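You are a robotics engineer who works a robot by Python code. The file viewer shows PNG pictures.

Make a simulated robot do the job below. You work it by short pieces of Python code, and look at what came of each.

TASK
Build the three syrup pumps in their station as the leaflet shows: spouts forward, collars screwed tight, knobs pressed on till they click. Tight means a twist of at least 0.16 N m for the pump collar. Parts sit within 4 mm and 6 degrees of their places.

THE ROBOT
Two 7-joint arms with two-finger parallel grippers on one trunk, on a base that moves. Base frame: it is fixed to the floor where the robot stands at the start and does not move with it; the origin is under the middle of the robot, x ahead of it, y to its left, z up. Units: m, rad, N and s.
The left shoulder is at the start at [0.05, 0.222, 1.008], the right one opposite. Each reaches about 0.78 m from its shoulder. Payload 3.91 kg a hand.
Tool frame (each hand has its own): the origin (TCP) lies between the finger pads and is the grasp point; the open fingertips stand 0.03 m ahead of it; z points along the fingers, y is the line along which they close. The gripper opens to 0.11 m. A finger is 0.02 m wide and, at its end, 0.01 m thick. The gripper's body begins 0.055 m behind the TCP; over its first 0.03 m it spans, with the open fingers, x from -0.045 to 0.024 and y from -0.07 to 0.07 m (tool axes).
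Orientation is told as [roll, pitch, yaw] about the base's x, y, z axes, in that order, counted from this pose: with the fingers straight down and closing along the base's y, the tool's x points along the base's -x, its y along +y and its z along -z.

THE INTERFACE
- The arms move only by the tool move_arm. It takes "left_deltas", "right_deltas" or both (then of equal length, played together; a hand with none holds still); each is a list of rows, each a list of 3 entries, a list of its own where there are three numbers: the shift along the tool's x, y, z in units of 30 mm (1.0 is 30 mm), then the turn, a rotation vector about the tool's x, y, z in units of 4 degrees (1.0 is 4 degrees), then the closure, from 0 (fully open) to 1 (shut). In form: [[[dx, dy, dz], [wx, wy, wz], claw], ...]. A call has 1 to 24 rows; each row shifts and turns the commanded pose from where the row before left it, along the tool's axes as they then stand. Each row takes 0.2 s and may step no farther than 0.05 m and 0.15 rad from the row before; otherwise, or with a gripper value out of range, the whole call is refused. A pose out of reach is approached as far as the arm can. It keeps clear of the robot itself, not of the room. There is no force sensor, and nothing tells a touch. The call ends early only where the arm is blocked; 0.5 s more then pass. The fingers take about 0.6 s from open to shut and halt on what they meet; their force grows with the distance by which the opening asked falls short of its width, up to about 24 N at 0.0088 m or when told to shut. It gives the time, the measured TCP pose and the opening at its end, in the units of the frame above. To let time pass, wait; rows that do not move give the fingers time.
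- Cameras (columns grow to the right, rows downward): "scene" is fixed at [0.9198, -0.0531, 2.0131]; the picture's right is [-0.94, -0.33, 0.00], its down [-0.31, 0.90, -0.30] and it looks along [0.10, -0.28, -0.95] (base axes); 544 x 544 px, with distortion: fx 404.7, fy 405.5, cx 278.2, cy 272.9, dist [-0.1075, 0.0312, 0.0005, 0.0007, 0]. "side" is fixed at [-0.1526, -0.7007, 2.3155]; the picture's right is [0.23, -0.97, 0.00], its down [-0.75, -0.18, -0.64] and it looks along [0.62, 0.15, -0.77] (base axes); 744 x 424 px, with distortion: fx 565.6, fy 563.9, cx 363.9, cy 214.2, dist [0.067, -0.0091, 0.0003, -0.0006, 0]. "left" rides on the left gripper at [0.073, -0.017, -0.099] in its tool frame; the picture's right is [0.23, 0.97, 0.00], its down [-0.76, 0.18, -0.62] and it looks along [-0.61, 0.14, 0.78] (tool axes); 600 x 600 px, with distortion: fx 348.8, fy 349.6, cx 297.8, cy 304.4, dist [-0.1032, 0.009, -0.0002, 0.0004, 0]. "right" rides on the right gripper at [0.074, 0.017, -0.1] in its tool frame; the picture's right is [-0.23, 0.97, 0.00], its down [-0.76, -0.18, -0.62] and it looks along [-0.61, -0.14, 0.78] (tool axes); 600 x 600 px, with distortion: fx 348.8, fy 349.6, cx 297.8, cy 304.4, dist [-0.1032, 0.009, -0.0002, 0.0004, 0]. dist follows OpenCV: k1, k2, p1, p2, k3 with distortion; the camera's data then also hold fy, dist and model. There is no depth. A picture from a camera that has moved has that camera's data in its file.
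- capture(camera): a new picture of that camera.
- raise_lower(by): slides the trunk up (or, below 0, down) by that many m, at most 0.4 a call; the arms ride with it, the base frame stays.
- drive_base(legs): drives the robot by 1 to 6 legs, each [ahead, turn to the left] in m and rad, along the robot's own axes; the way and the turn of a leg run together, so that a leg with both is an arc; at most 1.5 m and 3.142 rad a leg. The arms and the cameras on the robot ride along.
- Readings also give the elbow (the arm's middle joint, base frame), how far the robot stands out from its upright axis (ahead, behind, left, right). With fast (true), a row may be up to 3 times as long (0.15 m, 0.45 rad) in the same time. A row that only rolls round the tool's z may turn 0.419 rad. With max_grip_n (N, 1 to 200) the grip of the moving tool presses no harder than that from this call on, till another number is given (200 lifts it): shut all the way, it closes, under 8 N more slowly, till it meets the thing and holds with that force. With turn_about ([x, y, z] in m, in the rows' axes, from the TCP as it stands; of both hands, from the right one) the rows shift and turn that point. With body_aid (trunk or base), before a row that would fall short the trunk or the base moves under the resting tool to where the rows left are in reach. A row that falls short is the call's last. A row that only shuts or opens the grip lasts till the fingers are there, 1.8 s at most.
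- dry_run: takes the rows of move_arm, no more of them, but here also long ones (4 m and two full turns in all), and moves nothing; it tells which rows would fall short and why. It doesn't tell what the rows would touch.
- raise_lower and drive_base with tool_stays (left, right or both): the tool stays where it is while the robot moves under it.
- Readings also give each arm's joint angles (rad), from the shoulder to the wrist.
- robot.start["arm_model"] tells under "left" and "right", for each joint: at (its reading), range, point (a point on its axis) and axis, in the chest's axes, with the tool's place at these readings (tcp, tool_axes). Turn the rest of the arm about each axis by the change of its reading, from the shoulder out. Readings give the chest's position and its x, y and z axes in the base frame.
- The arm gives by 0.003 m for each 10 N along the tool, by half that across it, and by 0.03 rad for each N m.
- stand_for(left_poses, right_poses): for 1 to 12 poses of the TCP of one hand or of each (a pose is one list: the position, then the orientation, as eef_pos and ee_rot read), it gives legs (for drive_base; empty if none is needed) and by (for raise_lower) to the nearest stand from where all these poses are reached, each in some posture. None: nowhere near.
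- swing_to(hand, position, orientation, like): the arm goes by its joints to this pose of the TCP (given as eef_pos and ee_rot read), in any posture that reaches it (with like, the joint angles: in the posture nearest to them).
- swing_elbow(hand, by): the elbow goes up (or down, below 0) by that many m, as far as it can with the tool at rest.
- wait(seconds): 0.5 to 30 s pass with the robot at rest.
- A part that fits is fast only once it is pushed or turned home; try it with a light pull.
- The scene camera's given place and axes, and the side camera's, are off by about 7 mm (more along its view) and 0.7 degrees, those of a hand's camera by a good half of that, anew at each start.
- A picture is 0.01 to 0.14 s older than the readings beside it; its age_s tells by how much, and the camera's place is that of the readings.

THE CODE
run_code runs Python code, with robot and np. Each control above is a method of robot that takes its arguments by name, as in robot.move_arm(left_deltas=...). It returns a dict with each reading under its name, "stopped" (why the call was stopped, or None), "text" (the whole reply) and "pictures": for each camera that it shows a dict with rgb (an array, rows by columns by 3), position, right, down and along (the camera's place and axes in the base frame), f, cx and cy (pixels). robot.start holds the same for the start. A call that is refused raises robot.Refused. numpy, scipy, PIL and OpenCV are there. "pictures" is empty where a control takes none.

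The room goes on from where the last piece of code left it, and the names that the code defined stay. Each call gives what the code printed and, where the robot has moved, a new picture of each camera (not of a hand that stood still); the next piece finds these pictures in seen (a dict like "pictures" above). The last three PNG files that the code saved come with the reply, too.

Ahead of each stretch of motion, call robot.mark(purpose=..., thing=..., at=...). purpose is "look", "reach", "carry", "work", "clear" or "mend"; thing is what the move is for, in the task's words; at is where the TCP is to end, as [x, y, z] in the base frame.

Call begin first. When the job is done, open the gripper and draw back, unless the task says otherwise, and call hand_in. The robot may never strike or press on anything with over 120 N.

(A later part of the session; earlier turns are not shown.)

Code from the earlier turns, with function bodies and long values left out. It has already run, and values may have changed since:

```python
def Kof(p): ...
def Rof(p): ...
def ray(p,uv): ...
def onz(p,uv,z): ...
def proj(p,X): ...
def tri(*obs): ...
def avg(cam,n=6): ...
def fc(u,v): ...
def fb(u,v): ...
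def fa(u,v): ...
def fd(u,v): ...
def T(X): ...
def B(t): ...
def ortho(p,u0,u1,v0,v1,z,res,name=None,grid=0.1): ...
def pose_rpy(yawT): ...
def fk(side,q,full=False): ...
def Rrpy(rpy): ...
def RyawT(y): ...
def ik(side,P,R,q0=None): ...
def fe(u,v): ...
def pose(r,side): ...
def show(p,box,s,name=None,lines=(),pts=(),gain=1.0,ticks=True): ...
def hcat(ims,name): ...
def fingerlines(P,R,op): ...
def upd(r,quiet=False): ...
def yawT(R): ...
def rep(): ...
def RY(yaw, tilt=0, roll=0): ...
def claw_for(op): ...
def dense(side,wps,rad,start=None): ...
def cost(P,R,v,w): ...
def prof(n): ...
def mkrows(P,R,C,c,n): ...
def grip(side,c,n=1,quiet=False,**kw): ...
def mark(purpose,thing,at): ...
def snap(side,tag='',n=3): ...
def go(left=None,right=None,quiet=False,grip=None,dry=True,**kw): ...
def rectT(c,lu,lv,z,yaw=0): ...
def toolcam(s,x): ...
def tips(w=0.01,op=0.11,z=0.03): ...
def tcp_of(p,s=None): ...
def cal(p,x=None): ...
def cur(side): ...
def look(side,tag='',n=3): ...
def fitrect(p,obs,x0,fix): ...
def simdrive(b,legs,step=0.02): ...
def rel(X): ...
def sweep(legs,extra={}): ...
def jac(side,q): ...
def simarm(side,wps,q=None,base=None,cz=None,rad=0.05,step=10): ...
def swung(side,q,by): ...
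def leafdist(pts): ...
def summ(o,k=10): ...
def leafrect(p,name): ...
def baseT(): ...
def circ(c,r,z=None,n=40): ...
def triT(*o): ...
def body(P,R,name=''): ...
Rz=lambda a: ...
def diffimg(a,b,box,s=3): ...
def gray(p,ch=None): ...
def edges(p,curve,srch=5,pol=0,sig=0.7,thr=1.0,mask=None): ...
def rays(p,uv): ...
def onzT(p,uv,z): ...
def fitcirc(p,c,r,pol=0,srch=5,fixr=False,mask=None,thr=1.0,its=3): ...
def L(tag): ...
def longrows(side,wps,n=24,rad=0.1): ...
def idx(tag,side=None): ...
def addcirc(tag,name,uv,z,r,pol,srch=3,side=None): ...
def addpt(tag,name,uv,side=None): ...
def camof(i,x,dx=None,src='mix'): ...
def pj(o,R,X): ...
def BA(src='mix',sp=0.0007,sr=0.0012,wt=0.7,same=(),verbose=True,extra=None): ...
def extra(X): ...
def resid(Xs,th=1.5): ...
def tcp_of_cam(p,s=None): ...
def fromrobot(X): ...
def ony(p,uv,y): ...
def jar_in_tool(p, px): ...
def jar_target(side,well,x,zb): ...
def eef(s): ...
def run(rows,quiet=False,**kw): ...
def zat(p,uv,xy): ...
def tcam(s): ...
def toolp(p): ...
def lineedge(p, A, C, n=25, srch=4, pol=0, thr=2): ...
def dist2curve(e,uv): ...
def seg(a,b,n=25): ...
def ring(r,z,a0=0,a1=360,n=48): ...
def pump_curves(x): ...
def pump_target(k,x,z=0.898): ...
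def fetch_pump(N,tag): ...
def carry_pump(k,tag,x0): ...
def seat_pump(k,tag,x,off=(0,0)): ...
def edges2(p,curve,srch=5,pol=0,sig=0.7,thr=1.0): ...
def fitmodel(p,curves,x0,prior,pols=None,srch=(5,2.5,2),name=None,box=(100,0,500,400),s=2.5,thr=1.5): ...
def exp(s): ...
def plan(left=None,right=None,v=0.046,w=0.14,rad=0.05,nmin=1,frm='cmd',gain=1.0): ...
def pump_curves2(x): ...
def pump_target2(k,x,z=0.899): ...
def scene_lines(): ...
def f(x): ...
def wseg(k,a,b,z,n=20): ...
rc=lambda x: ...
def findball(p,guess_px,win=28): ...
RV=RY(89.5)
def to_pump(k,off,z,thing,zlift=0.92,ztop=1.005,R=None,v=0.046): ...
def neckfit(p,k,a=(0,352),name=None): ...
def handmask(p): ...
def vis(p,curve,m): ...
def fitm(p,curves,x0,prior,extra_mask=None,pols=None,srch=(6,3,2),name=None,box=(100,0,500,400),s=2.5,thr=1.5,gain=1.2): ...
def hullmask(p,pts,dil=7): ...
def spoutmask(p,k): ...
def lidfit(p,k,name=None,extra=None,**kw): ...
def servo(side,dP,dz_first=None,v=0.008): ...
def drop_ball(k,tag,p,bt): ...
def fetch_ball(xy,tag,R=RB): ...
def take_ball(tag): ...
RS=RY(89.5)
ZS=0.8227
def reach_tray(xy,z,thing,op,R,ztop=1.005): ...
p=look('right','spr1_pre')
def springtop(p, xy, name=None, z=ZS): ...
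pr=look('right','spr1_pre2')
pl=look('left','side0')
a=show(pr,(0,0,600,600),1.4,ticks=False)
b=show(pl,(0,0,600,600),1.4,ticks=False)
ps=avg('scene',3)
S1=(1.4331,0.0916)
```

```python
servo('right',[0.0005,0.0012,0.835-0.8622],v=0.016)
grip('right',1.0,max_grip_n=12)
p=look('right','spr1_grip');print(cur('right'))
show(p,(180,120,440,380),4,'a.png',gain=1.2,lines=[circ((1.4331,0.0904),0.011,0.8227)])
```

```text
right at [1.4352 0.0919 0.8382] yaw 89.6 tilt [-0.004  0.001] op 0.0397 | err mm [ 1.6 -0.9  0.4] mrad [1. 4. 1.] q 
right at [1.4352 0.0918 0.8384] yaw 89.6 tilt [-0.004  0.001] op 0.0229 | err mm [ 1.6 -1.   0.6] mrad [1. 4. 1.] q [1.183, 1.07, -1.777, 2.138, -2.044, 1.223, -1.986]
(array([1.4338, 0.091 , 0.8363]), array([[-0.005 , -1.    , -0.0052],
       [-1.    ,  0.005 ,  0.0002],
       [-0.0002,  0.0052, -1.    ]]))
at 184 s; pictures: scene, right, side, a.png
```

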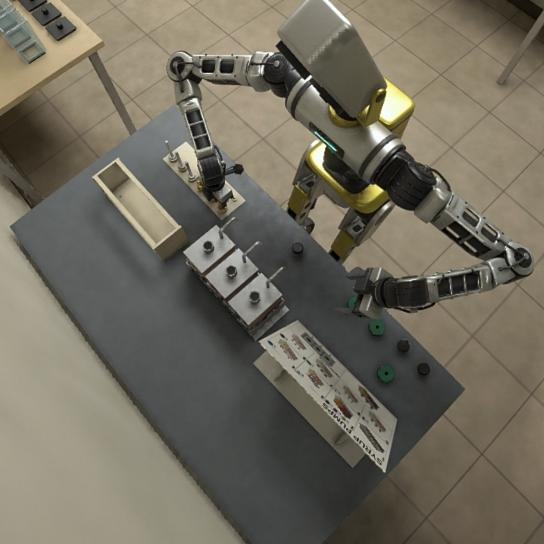

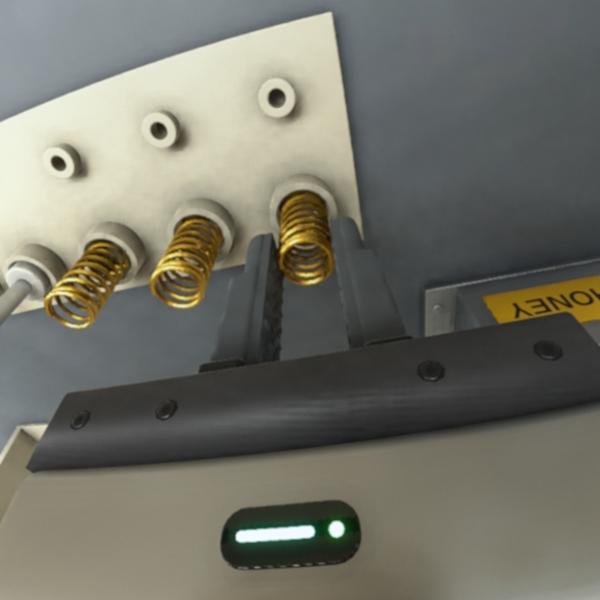

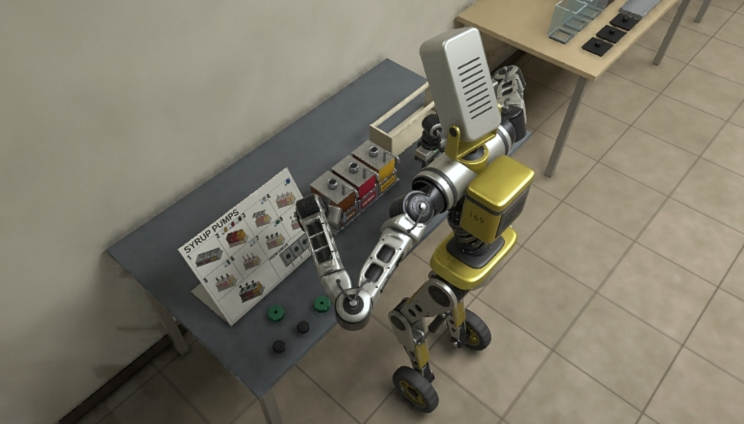

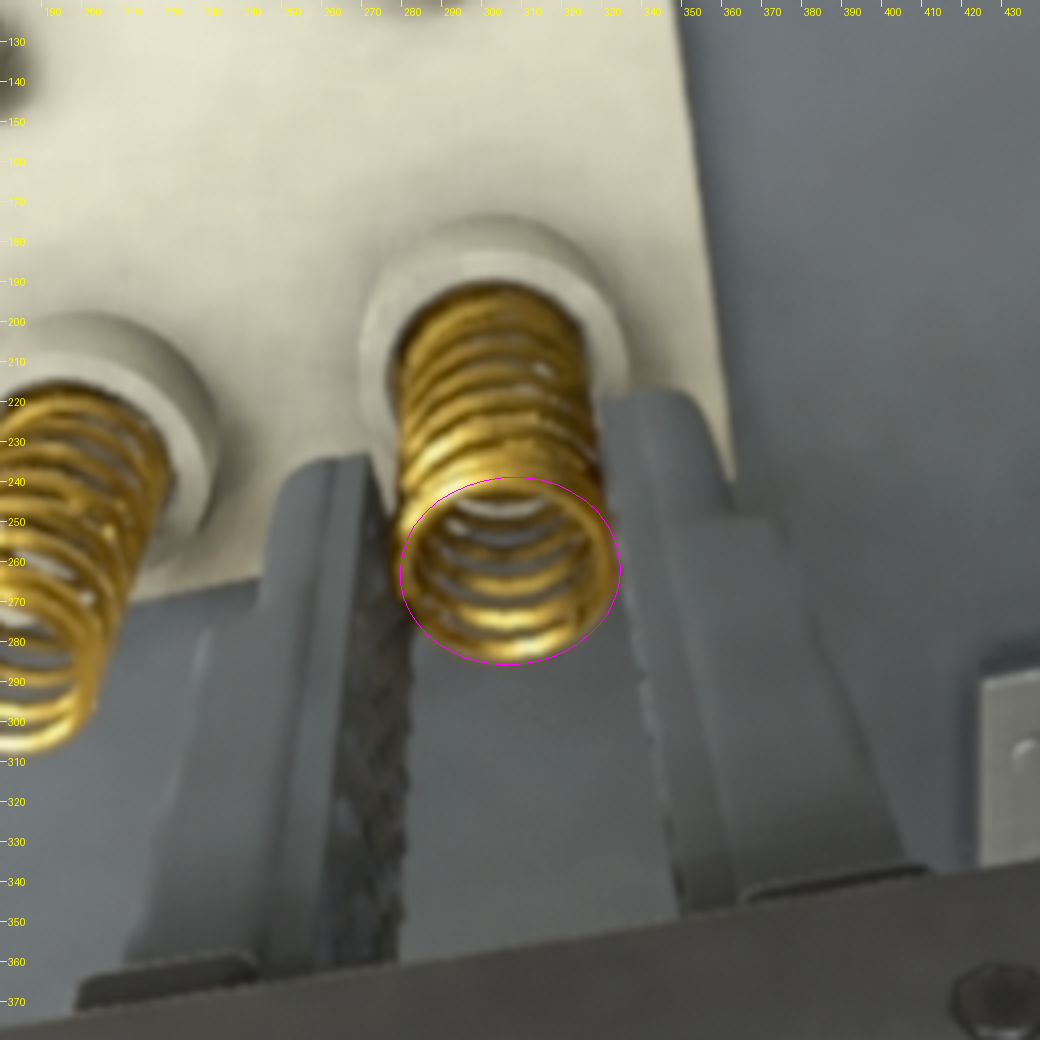

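```python
Pt=to_pump('b',np.array([0.0005,0,0]),1.008,'spring',zlift=0.93,ztop=1.048)
p=look('right','spr1_above');pl=look('left','spr1_above_L');print(cur('right'))
P,R=cur('right')
em=hullmask(p,np.vstack([circ(P,0.012,P[2]-0.013),circ(P,0.012,P[2]-0.073)]))
N,yw,er=lidfit(p,'b',name='b.png',extra=em);print(N,yw,er)
a=show(p,(230,140,380,300),6,gain=1.2,lines=[circ(N,0.0124),circ(N,0.016),circ(P+R@[0.0005,0,0.072],0.0115),circ(P+R@[0.0005,0,0.0135],0.0115)])
b=show(pl,(270,200,400,360),6,gain=1.3);hcat([a,b],'a.png')
```

```text
right at [1.093  0.2407 1.0092] yaw 89.6 tilt [-0.006  0.003] op 0.0229 | err mm [1.5 1.4 1.2] mrad [3. 6. 1.] q [1.592, -0.168, -1.581, 1.051, -1.546, 1.566, -1.939]
(array([1.0916, 0.2387, 1.0086]), array([[-0.0049, -1.    , -0.005 ],
       [-1.    ,  0.0049, -0.0001],
       [ 0.0001,  0.005 , -1.    ]]))
[1.0912 0.238  0.9226] 0.0 0.14
at 187 s; pictures: scene, right, side, b.png, a.png
```

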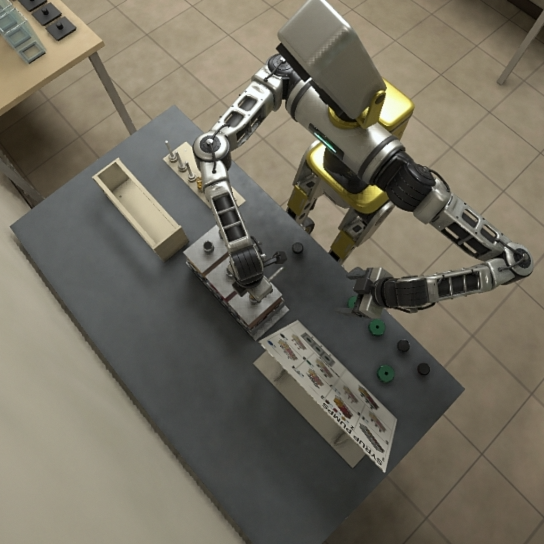

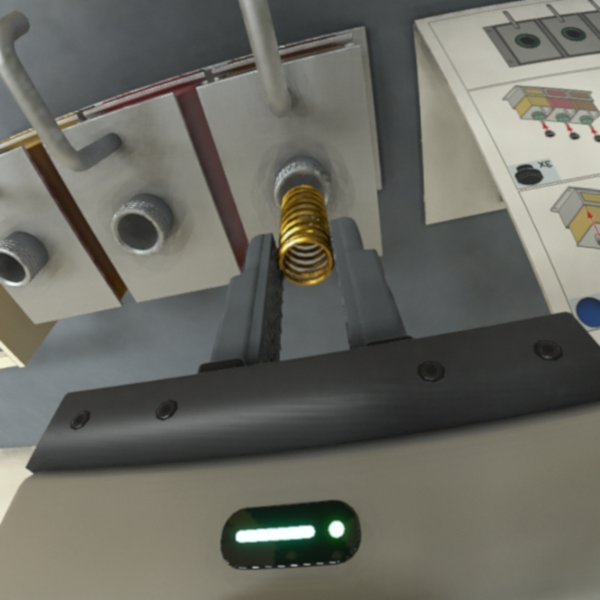

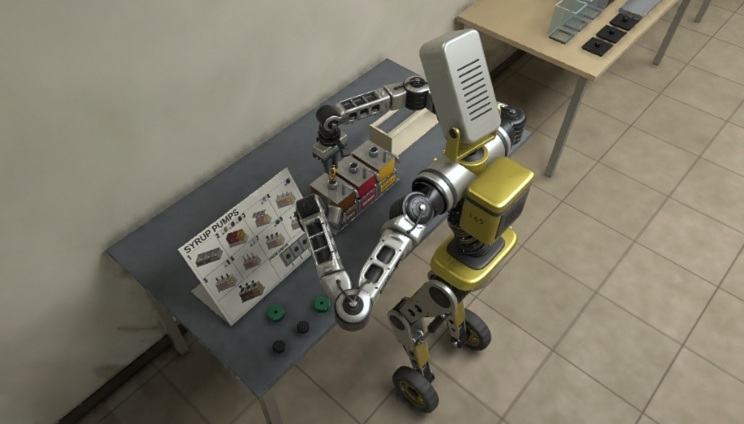

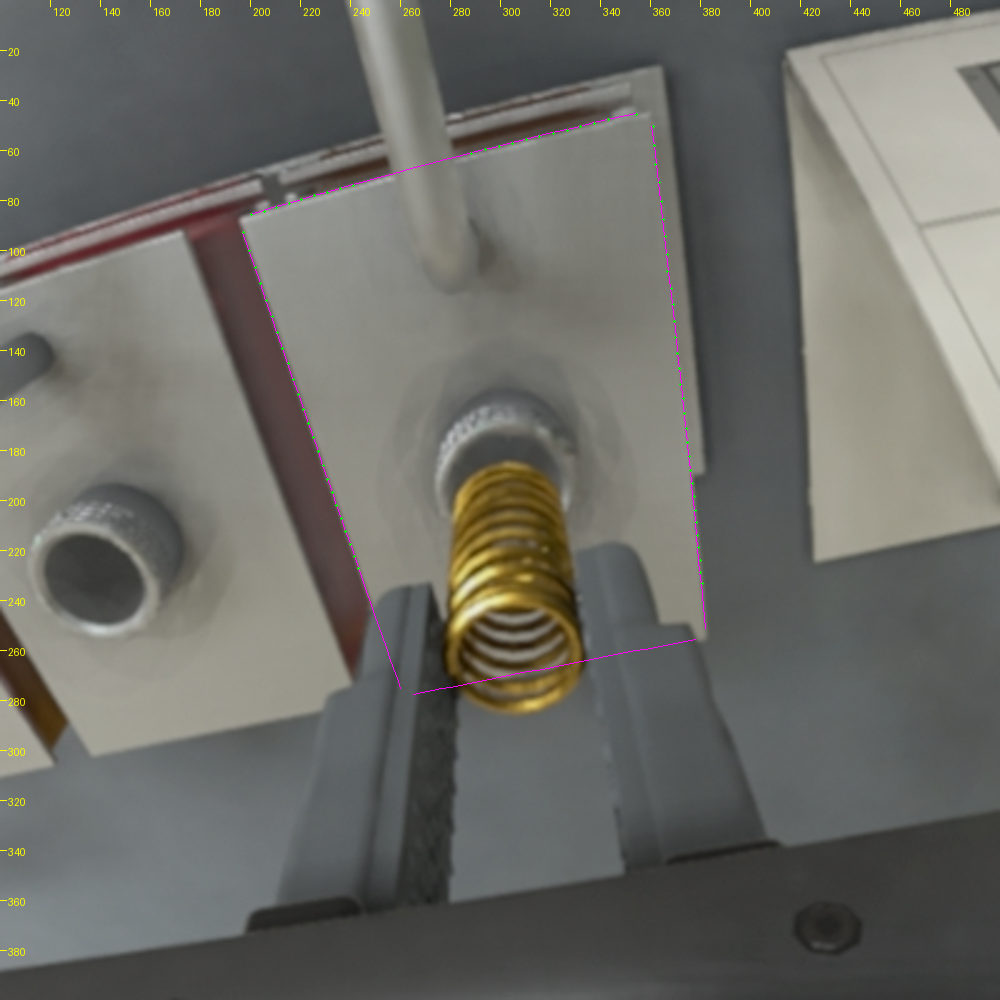

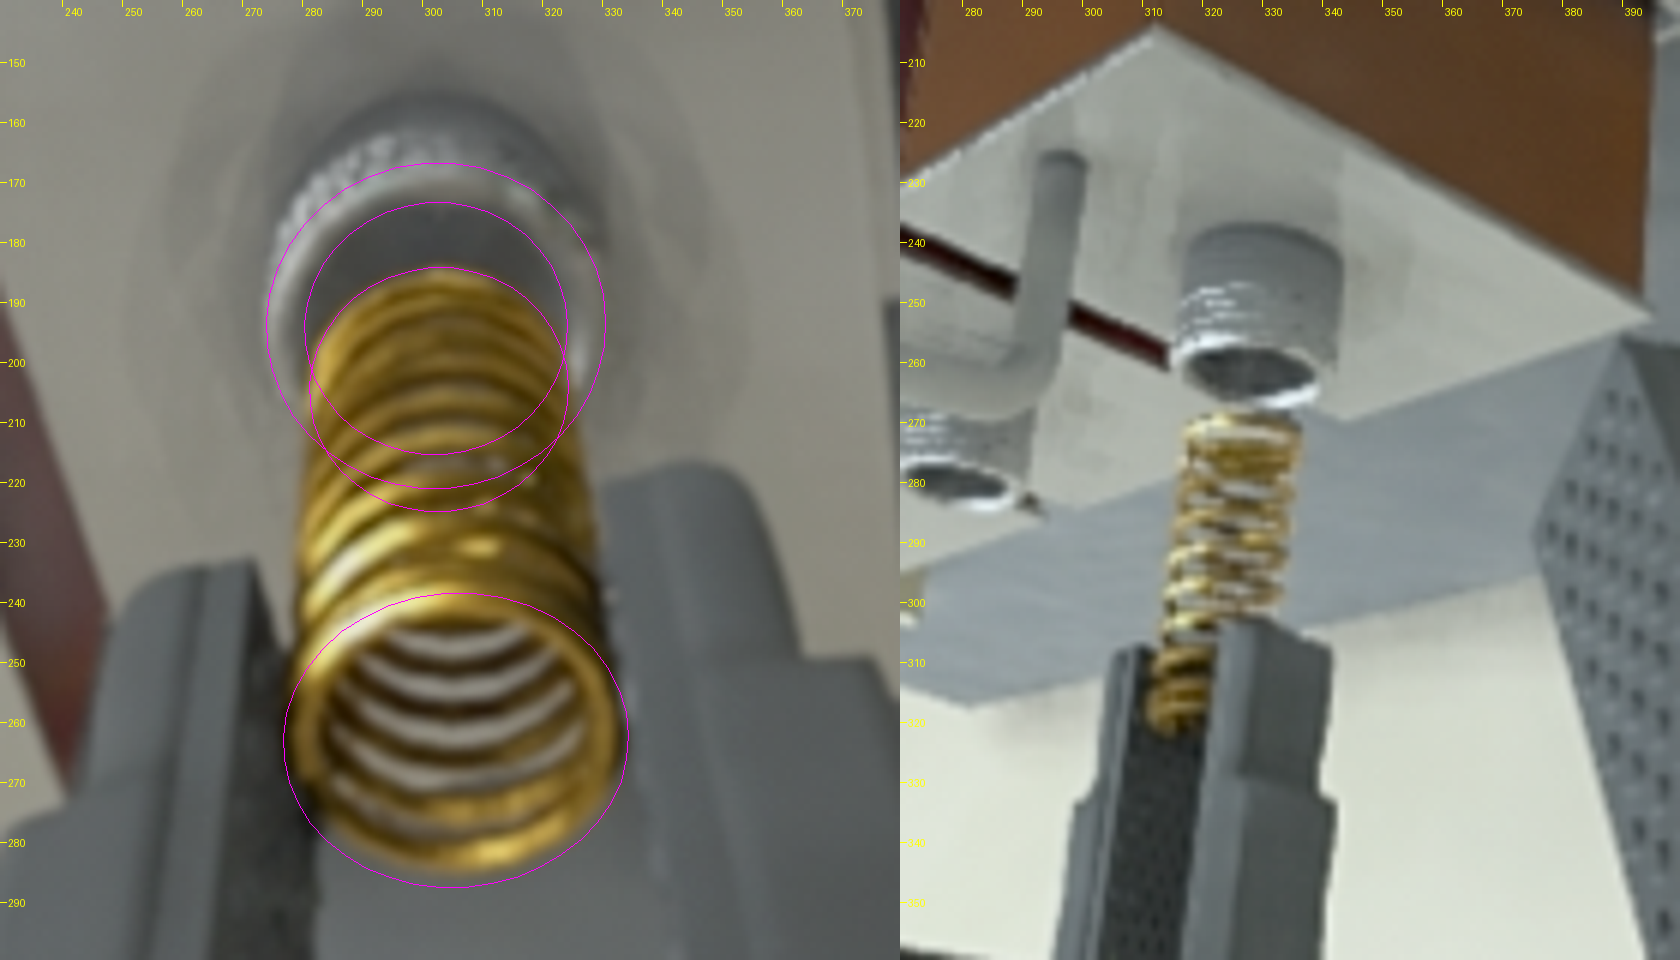

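```python
mark('carry','spring',[1.0912,0.238,0.957])
servo('right',[0,0,0.957-1.0086],v=0.014)
p=look('right','spr1_in');pl=look('left','spr1_in_L');print(cur('right'))
P,R=cur('right')
a=show(p,(230,160,380,320),6,gain=1.2,lines=[circ(N,0.016),circ(P+R@[0.0005,0,0.0135],0.0115)])
b=show(pl,(270,200,400,360),6,gain=1.3);hcat([a,b],'a.png')
```

```text
right at [1.0928 0.239  0.9575] yaw 89.6 tilt [-0.004  0.001] op 0.0229 | err mm [ 1.2 -0.3  1.1] mrad [1. 4. 1.] q 
(array([1.0932, 0.2369, 0.9569]), array([[-0.0057, -1.    , -0.0028],
       [-1.    ,  0.0057,  0.0001],
       [-0.0001,  0.0028, -1.    ]]))
at 189 s; pictures: scene, right, side, a.png
```

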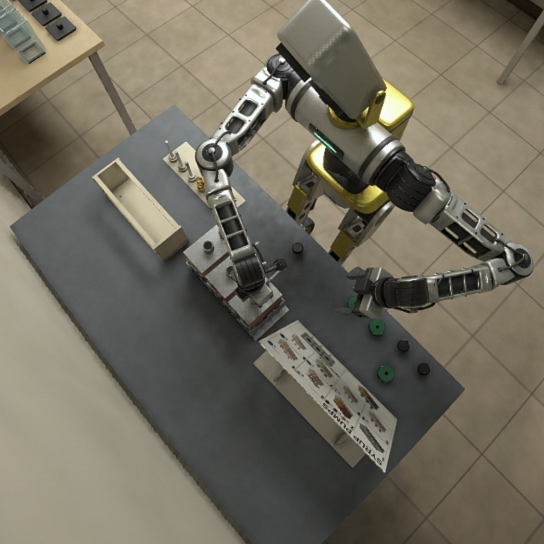

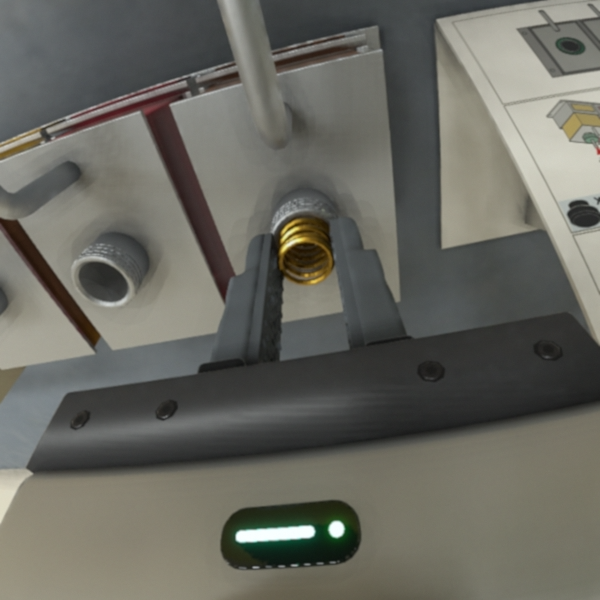

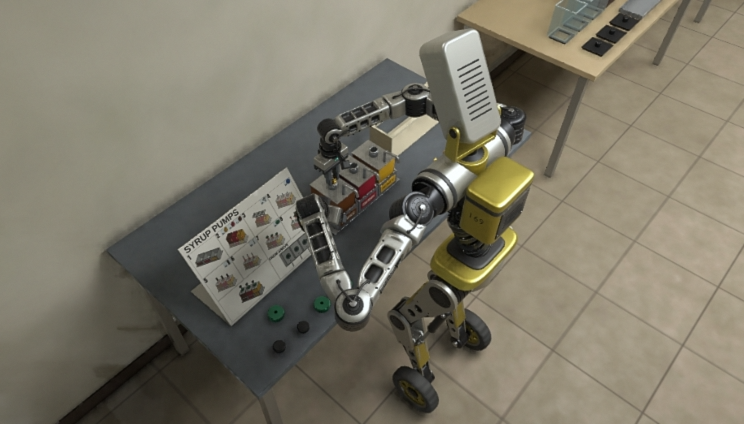

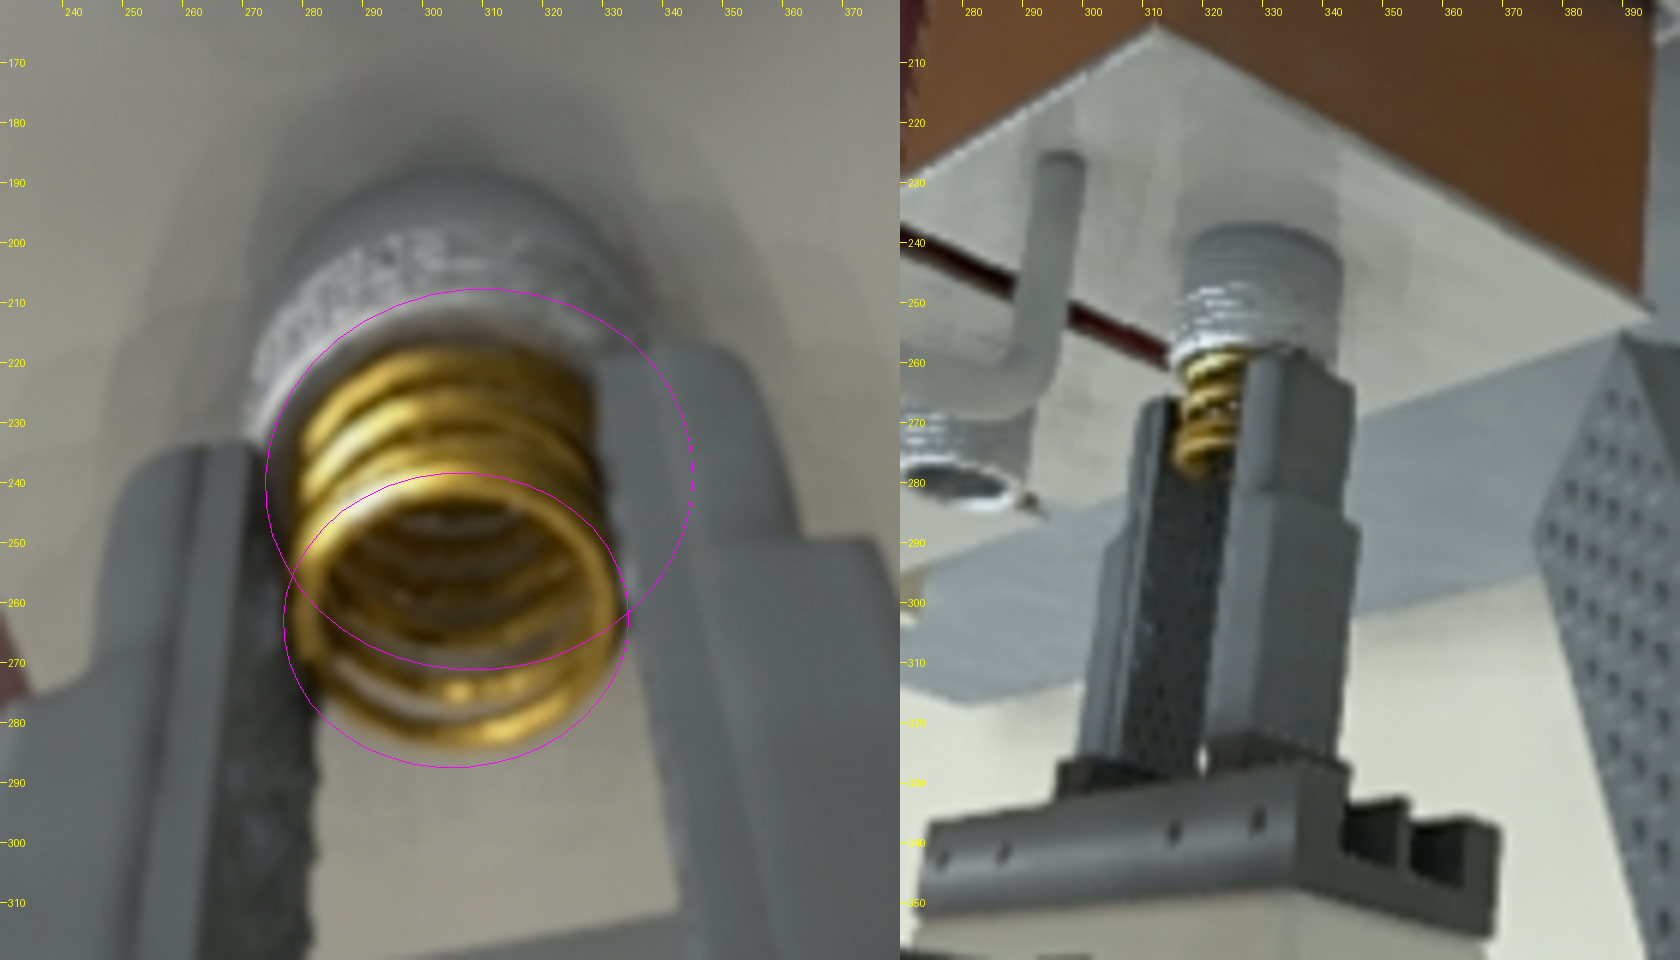

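```python
mark('clear','spring',[1.0912,0.238,0.957])
grip('right',claw_for(0.040))
p=look('right','spr1_rel');pl=look('left','spr1_rel_L')
a=show(p,(230,160,380,320),6,gain=1.5)
b=show(pl,(270,200,400,360),6,gain=1.3);hcat([a,b],'a.png')
```

```text
right at [1.093  0.2394 0.9575] yaw 89.6 tilt [-0.004  0.001] op 0.0395 | err mm [1.5 0.1 1.1] mrad [1. 4. 1.] q [1.504, -0.171, -1.641, 1.04, -1.597, 1.484, -1.941]
at 189 s; pictures: scene, right, side, a.png
```

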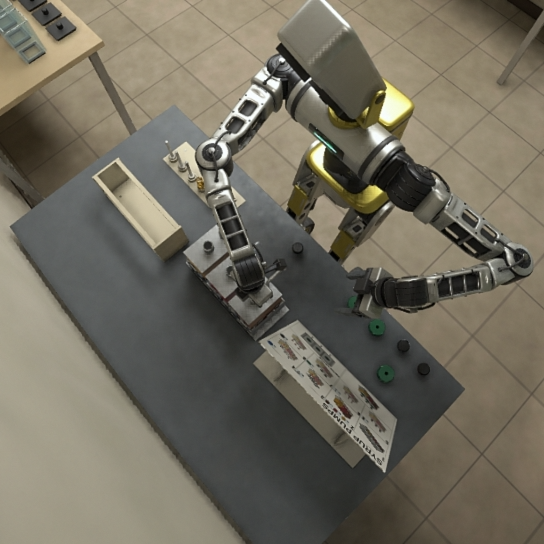

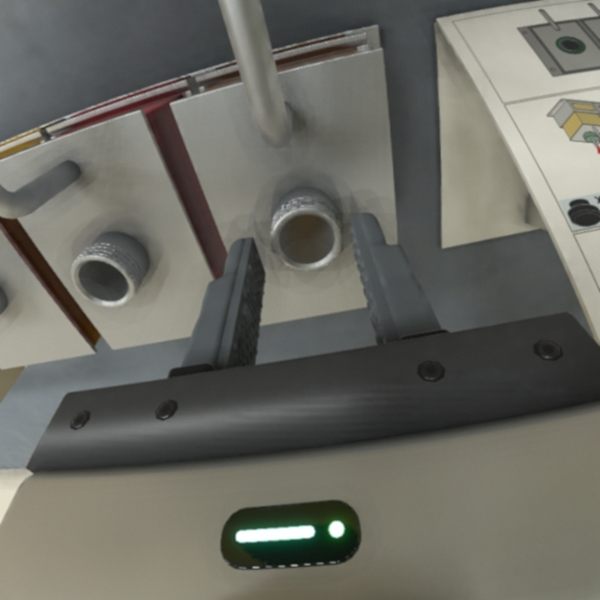

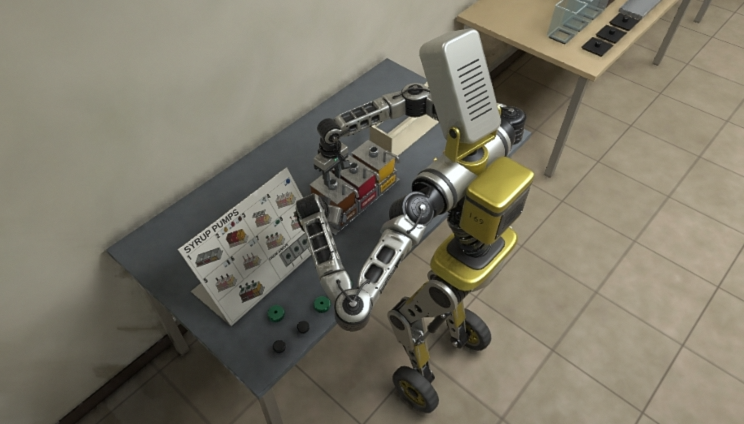

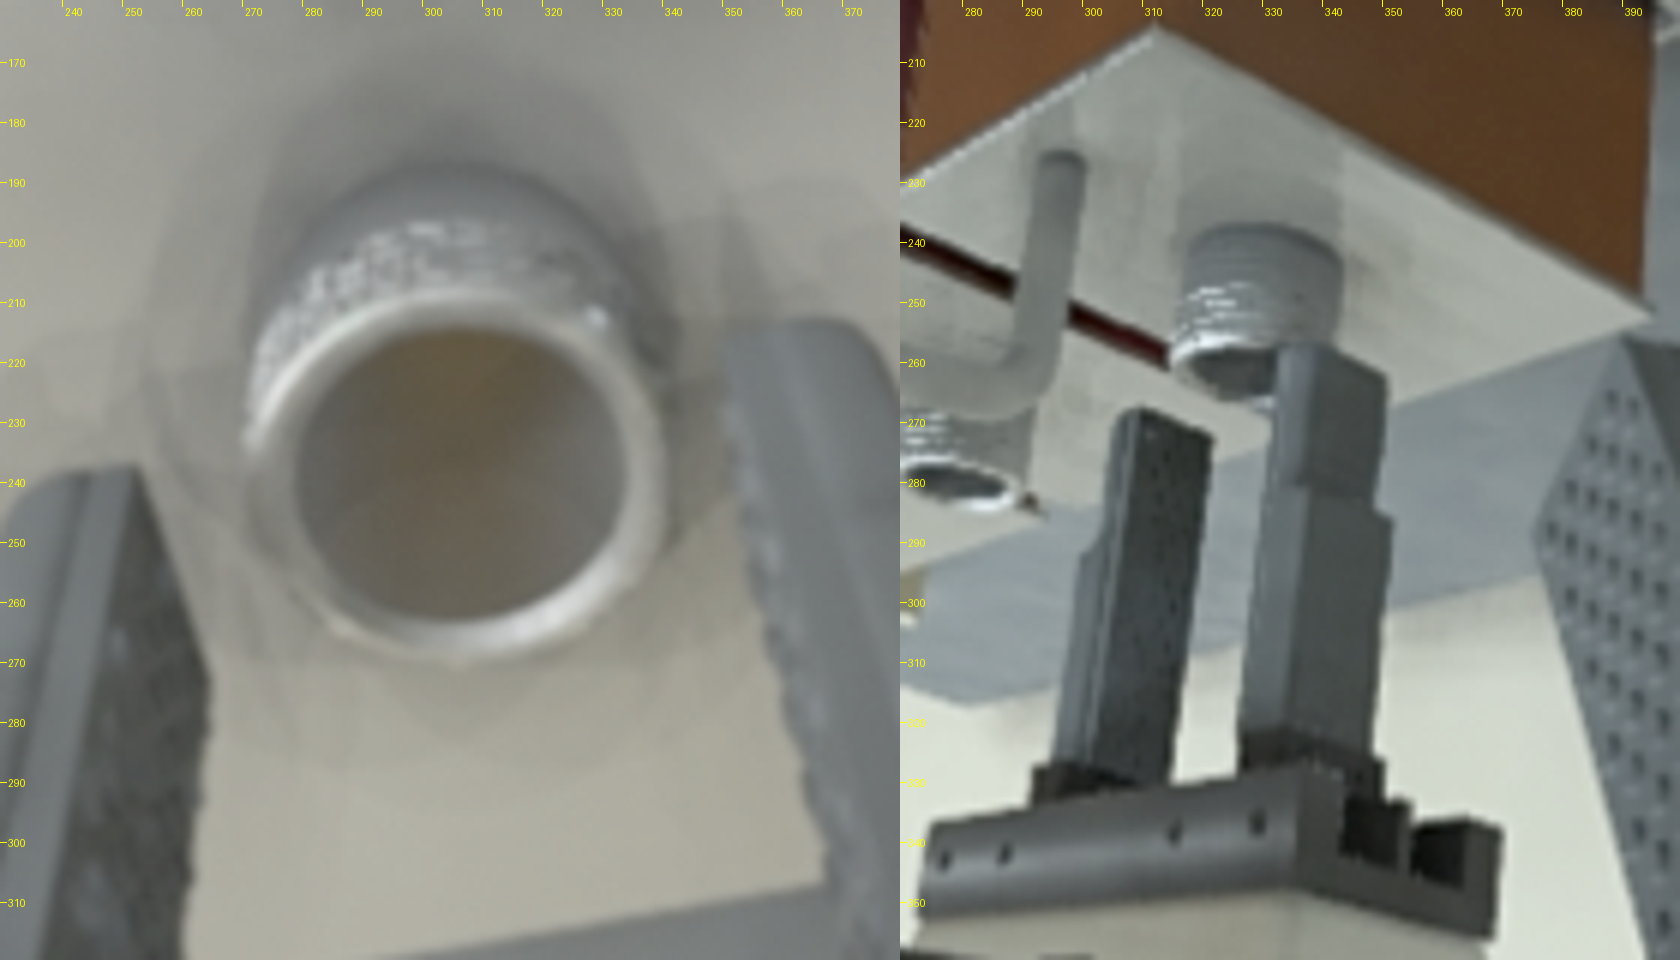

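```python
S2=(1.4893,0.0902)
reach_tray(S2,0.865,'spring',0.040,RV,ztop=1.0)
p=look('right','spr2_pre');print(cur('right'))
show(p,(240,140,380,290),7,'a.png',lines=[circ(S2,0.0113,0.8227),circ(S2,0.0085,0.8227)],gain=1.2)
def sprfit(p,xy,name=None):
    cv=lambda x:[B(ring(0.0112,0,-10,190,30)+[xy[0]+x[0],xy[1]+x[1],0.8227])]
    x,e=fitm(p,cv,[0,0],[.003,.003],srch=(4,2.5,2),name=name,box=(240,140,380,290),s=7)
    return np.array(xy)+x,e
print(sprfit(L('spr1_pre2') if False else pr,S1), sprfit(p,S2,'b.png'))
```

```text
right at [1.4896 0.0917 0.8651] yaw 89.8 tilt [-0.003  0.001] op 0.0395 | err mm [0.3 1.5 0.1] mrad [1. 3. 4.] q 
(array([1.487 , 0.0909, 0.865 ]), array([[-0.0041, -1.    , -0.0039],
       [-1.    ,  0.0041, -0.0009],
       [ 0.0009,  0.0039, -1.    ]]))
(array([1.4327, 0.0899]), 0.43405026333948216) (array([1.488 , 0.0895]), 0.4549024677617903)
at 192 s; pictures: scene, right, side, a.png, b.png
```

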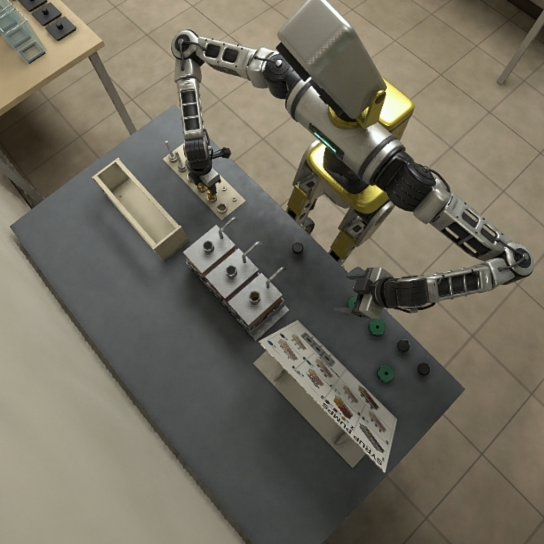

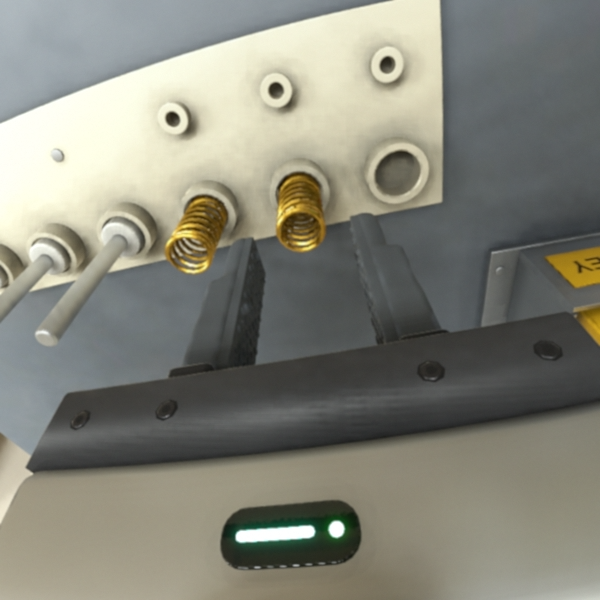

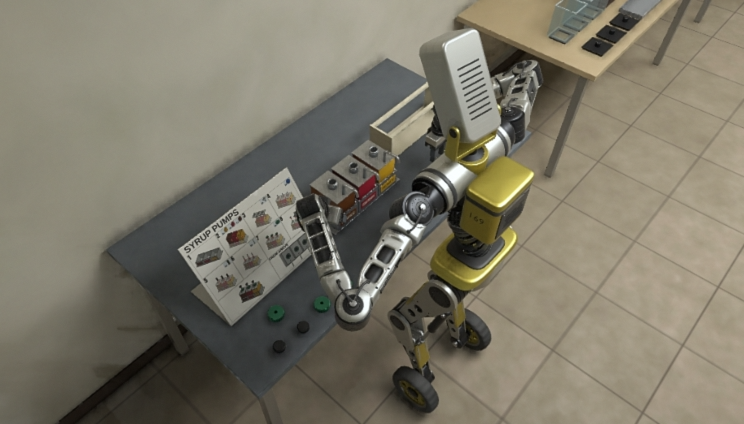

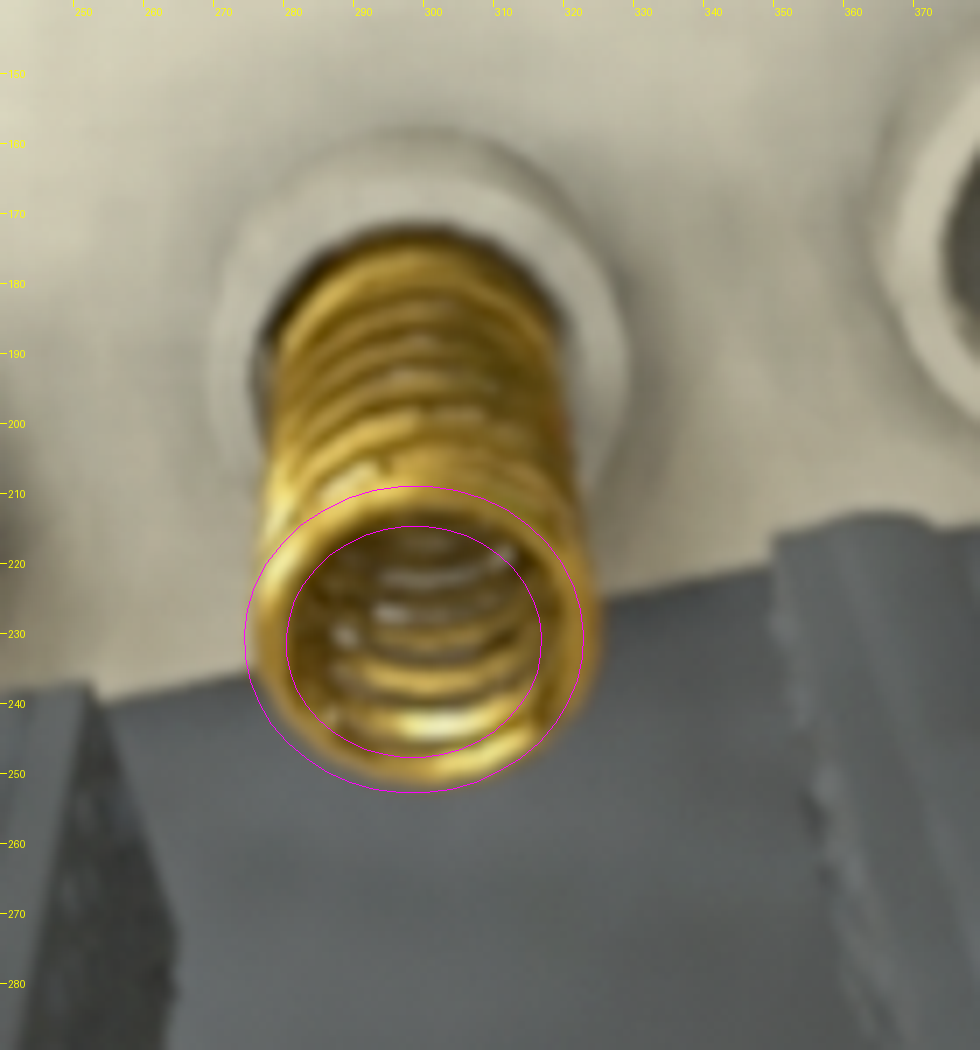

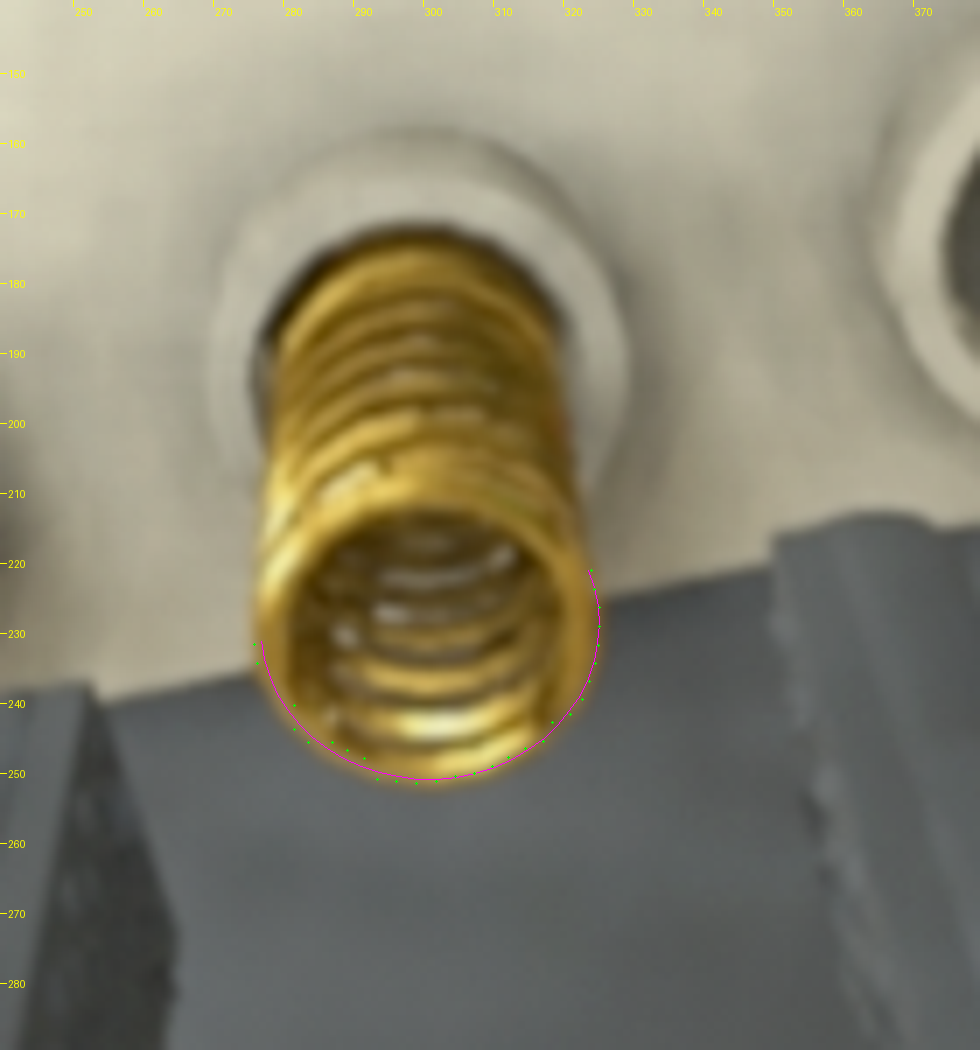

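```python
def spring_pick_carry(k,tag,d):
    P,R=cur('right')
    servo('right',[d[0],d[1],0.8358-P[2]],v=0.016)
    r=grip('right',1.0,max_grip_n=12)
    op=r['right_opening']
    assert 0.021<op<0.025
    pg=look('right',tag+'_grip')
    Pt=to_pump(k,np.array([0.0005,0,0]),1.008,'spring',zlift=0.93,ztop=1.048)
    return spring_check(k,tag)
def spring_check(k,tag):
    p=look('right',tag+'_above');pl=look('left',tag+'_above_L')
    P,R=cur('right')
    em=hullmask(p,np.vstack([circ(P,0.012,P[2]-0.013),circ(P,0.012,P[2]-0.073)]))
    N,yw,er=lidfit(p,k,name='b.png',extra=em);bot=P+R@[0.0005,0,0.072];print('neck',N,yw,er,'bottom',bot,'diff mm',((N-bot)*1e3).round(1))
    a=show(p,(230,140,380,300),6,gain=1.2,lines=[circ(N,0.0124),circ(N,0.016),circ(bot,0.0115),circ(P+R@[0.0005,0,0.0135],0.0115)])
    c=proj(pl,B(N))[0].round().astype(int)
    b=show(pl,(c[0]-40,c[1]-35,c[0]+40,c[1]+65),9.6,gain=1.3);hcat([a,b],'a.png')
    return N,bot
N,bot=spring_pick_carry('r','spr2',(0.0008,-0.0006))
```

```text
right at [1.49   0.0901 0.8356] yaw 89.5 tilt [-0.003  0.   ] op 0.0395 | err mm [-0.1  0.5 -0.2] mrad [0. 3. 0.] q 
right at [1.4887 0.0907 0.8369] yaw 89.5 tilt [-0.003  0.   ] op 0.0228 | err mm [-1.4  1.1  1.1] mrad [0. 3. 0.] q [1.246, 1.229, -1.838, 2.114, -1.986, 1.148, -2.166]
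right at [1.195  0.2346 1.0105] yaw 89.5 tilt [-0.003  0.   ] op 0.0228 | err mm [ 0.  -2.4  2.5] mrad [0. 3. 0.] q [1.599, 0.194, -1.592, 1.445, -1.541, 1.557, -1.904]
neck [1.1933 0.2364 0.9234] -0.38 0.07 bottom [1.194  0.2336 0.9368] diff mm [ -0.7   2.9 -13.4]
at 197 s; pictures: scene, right, side, b.png, a.png
```

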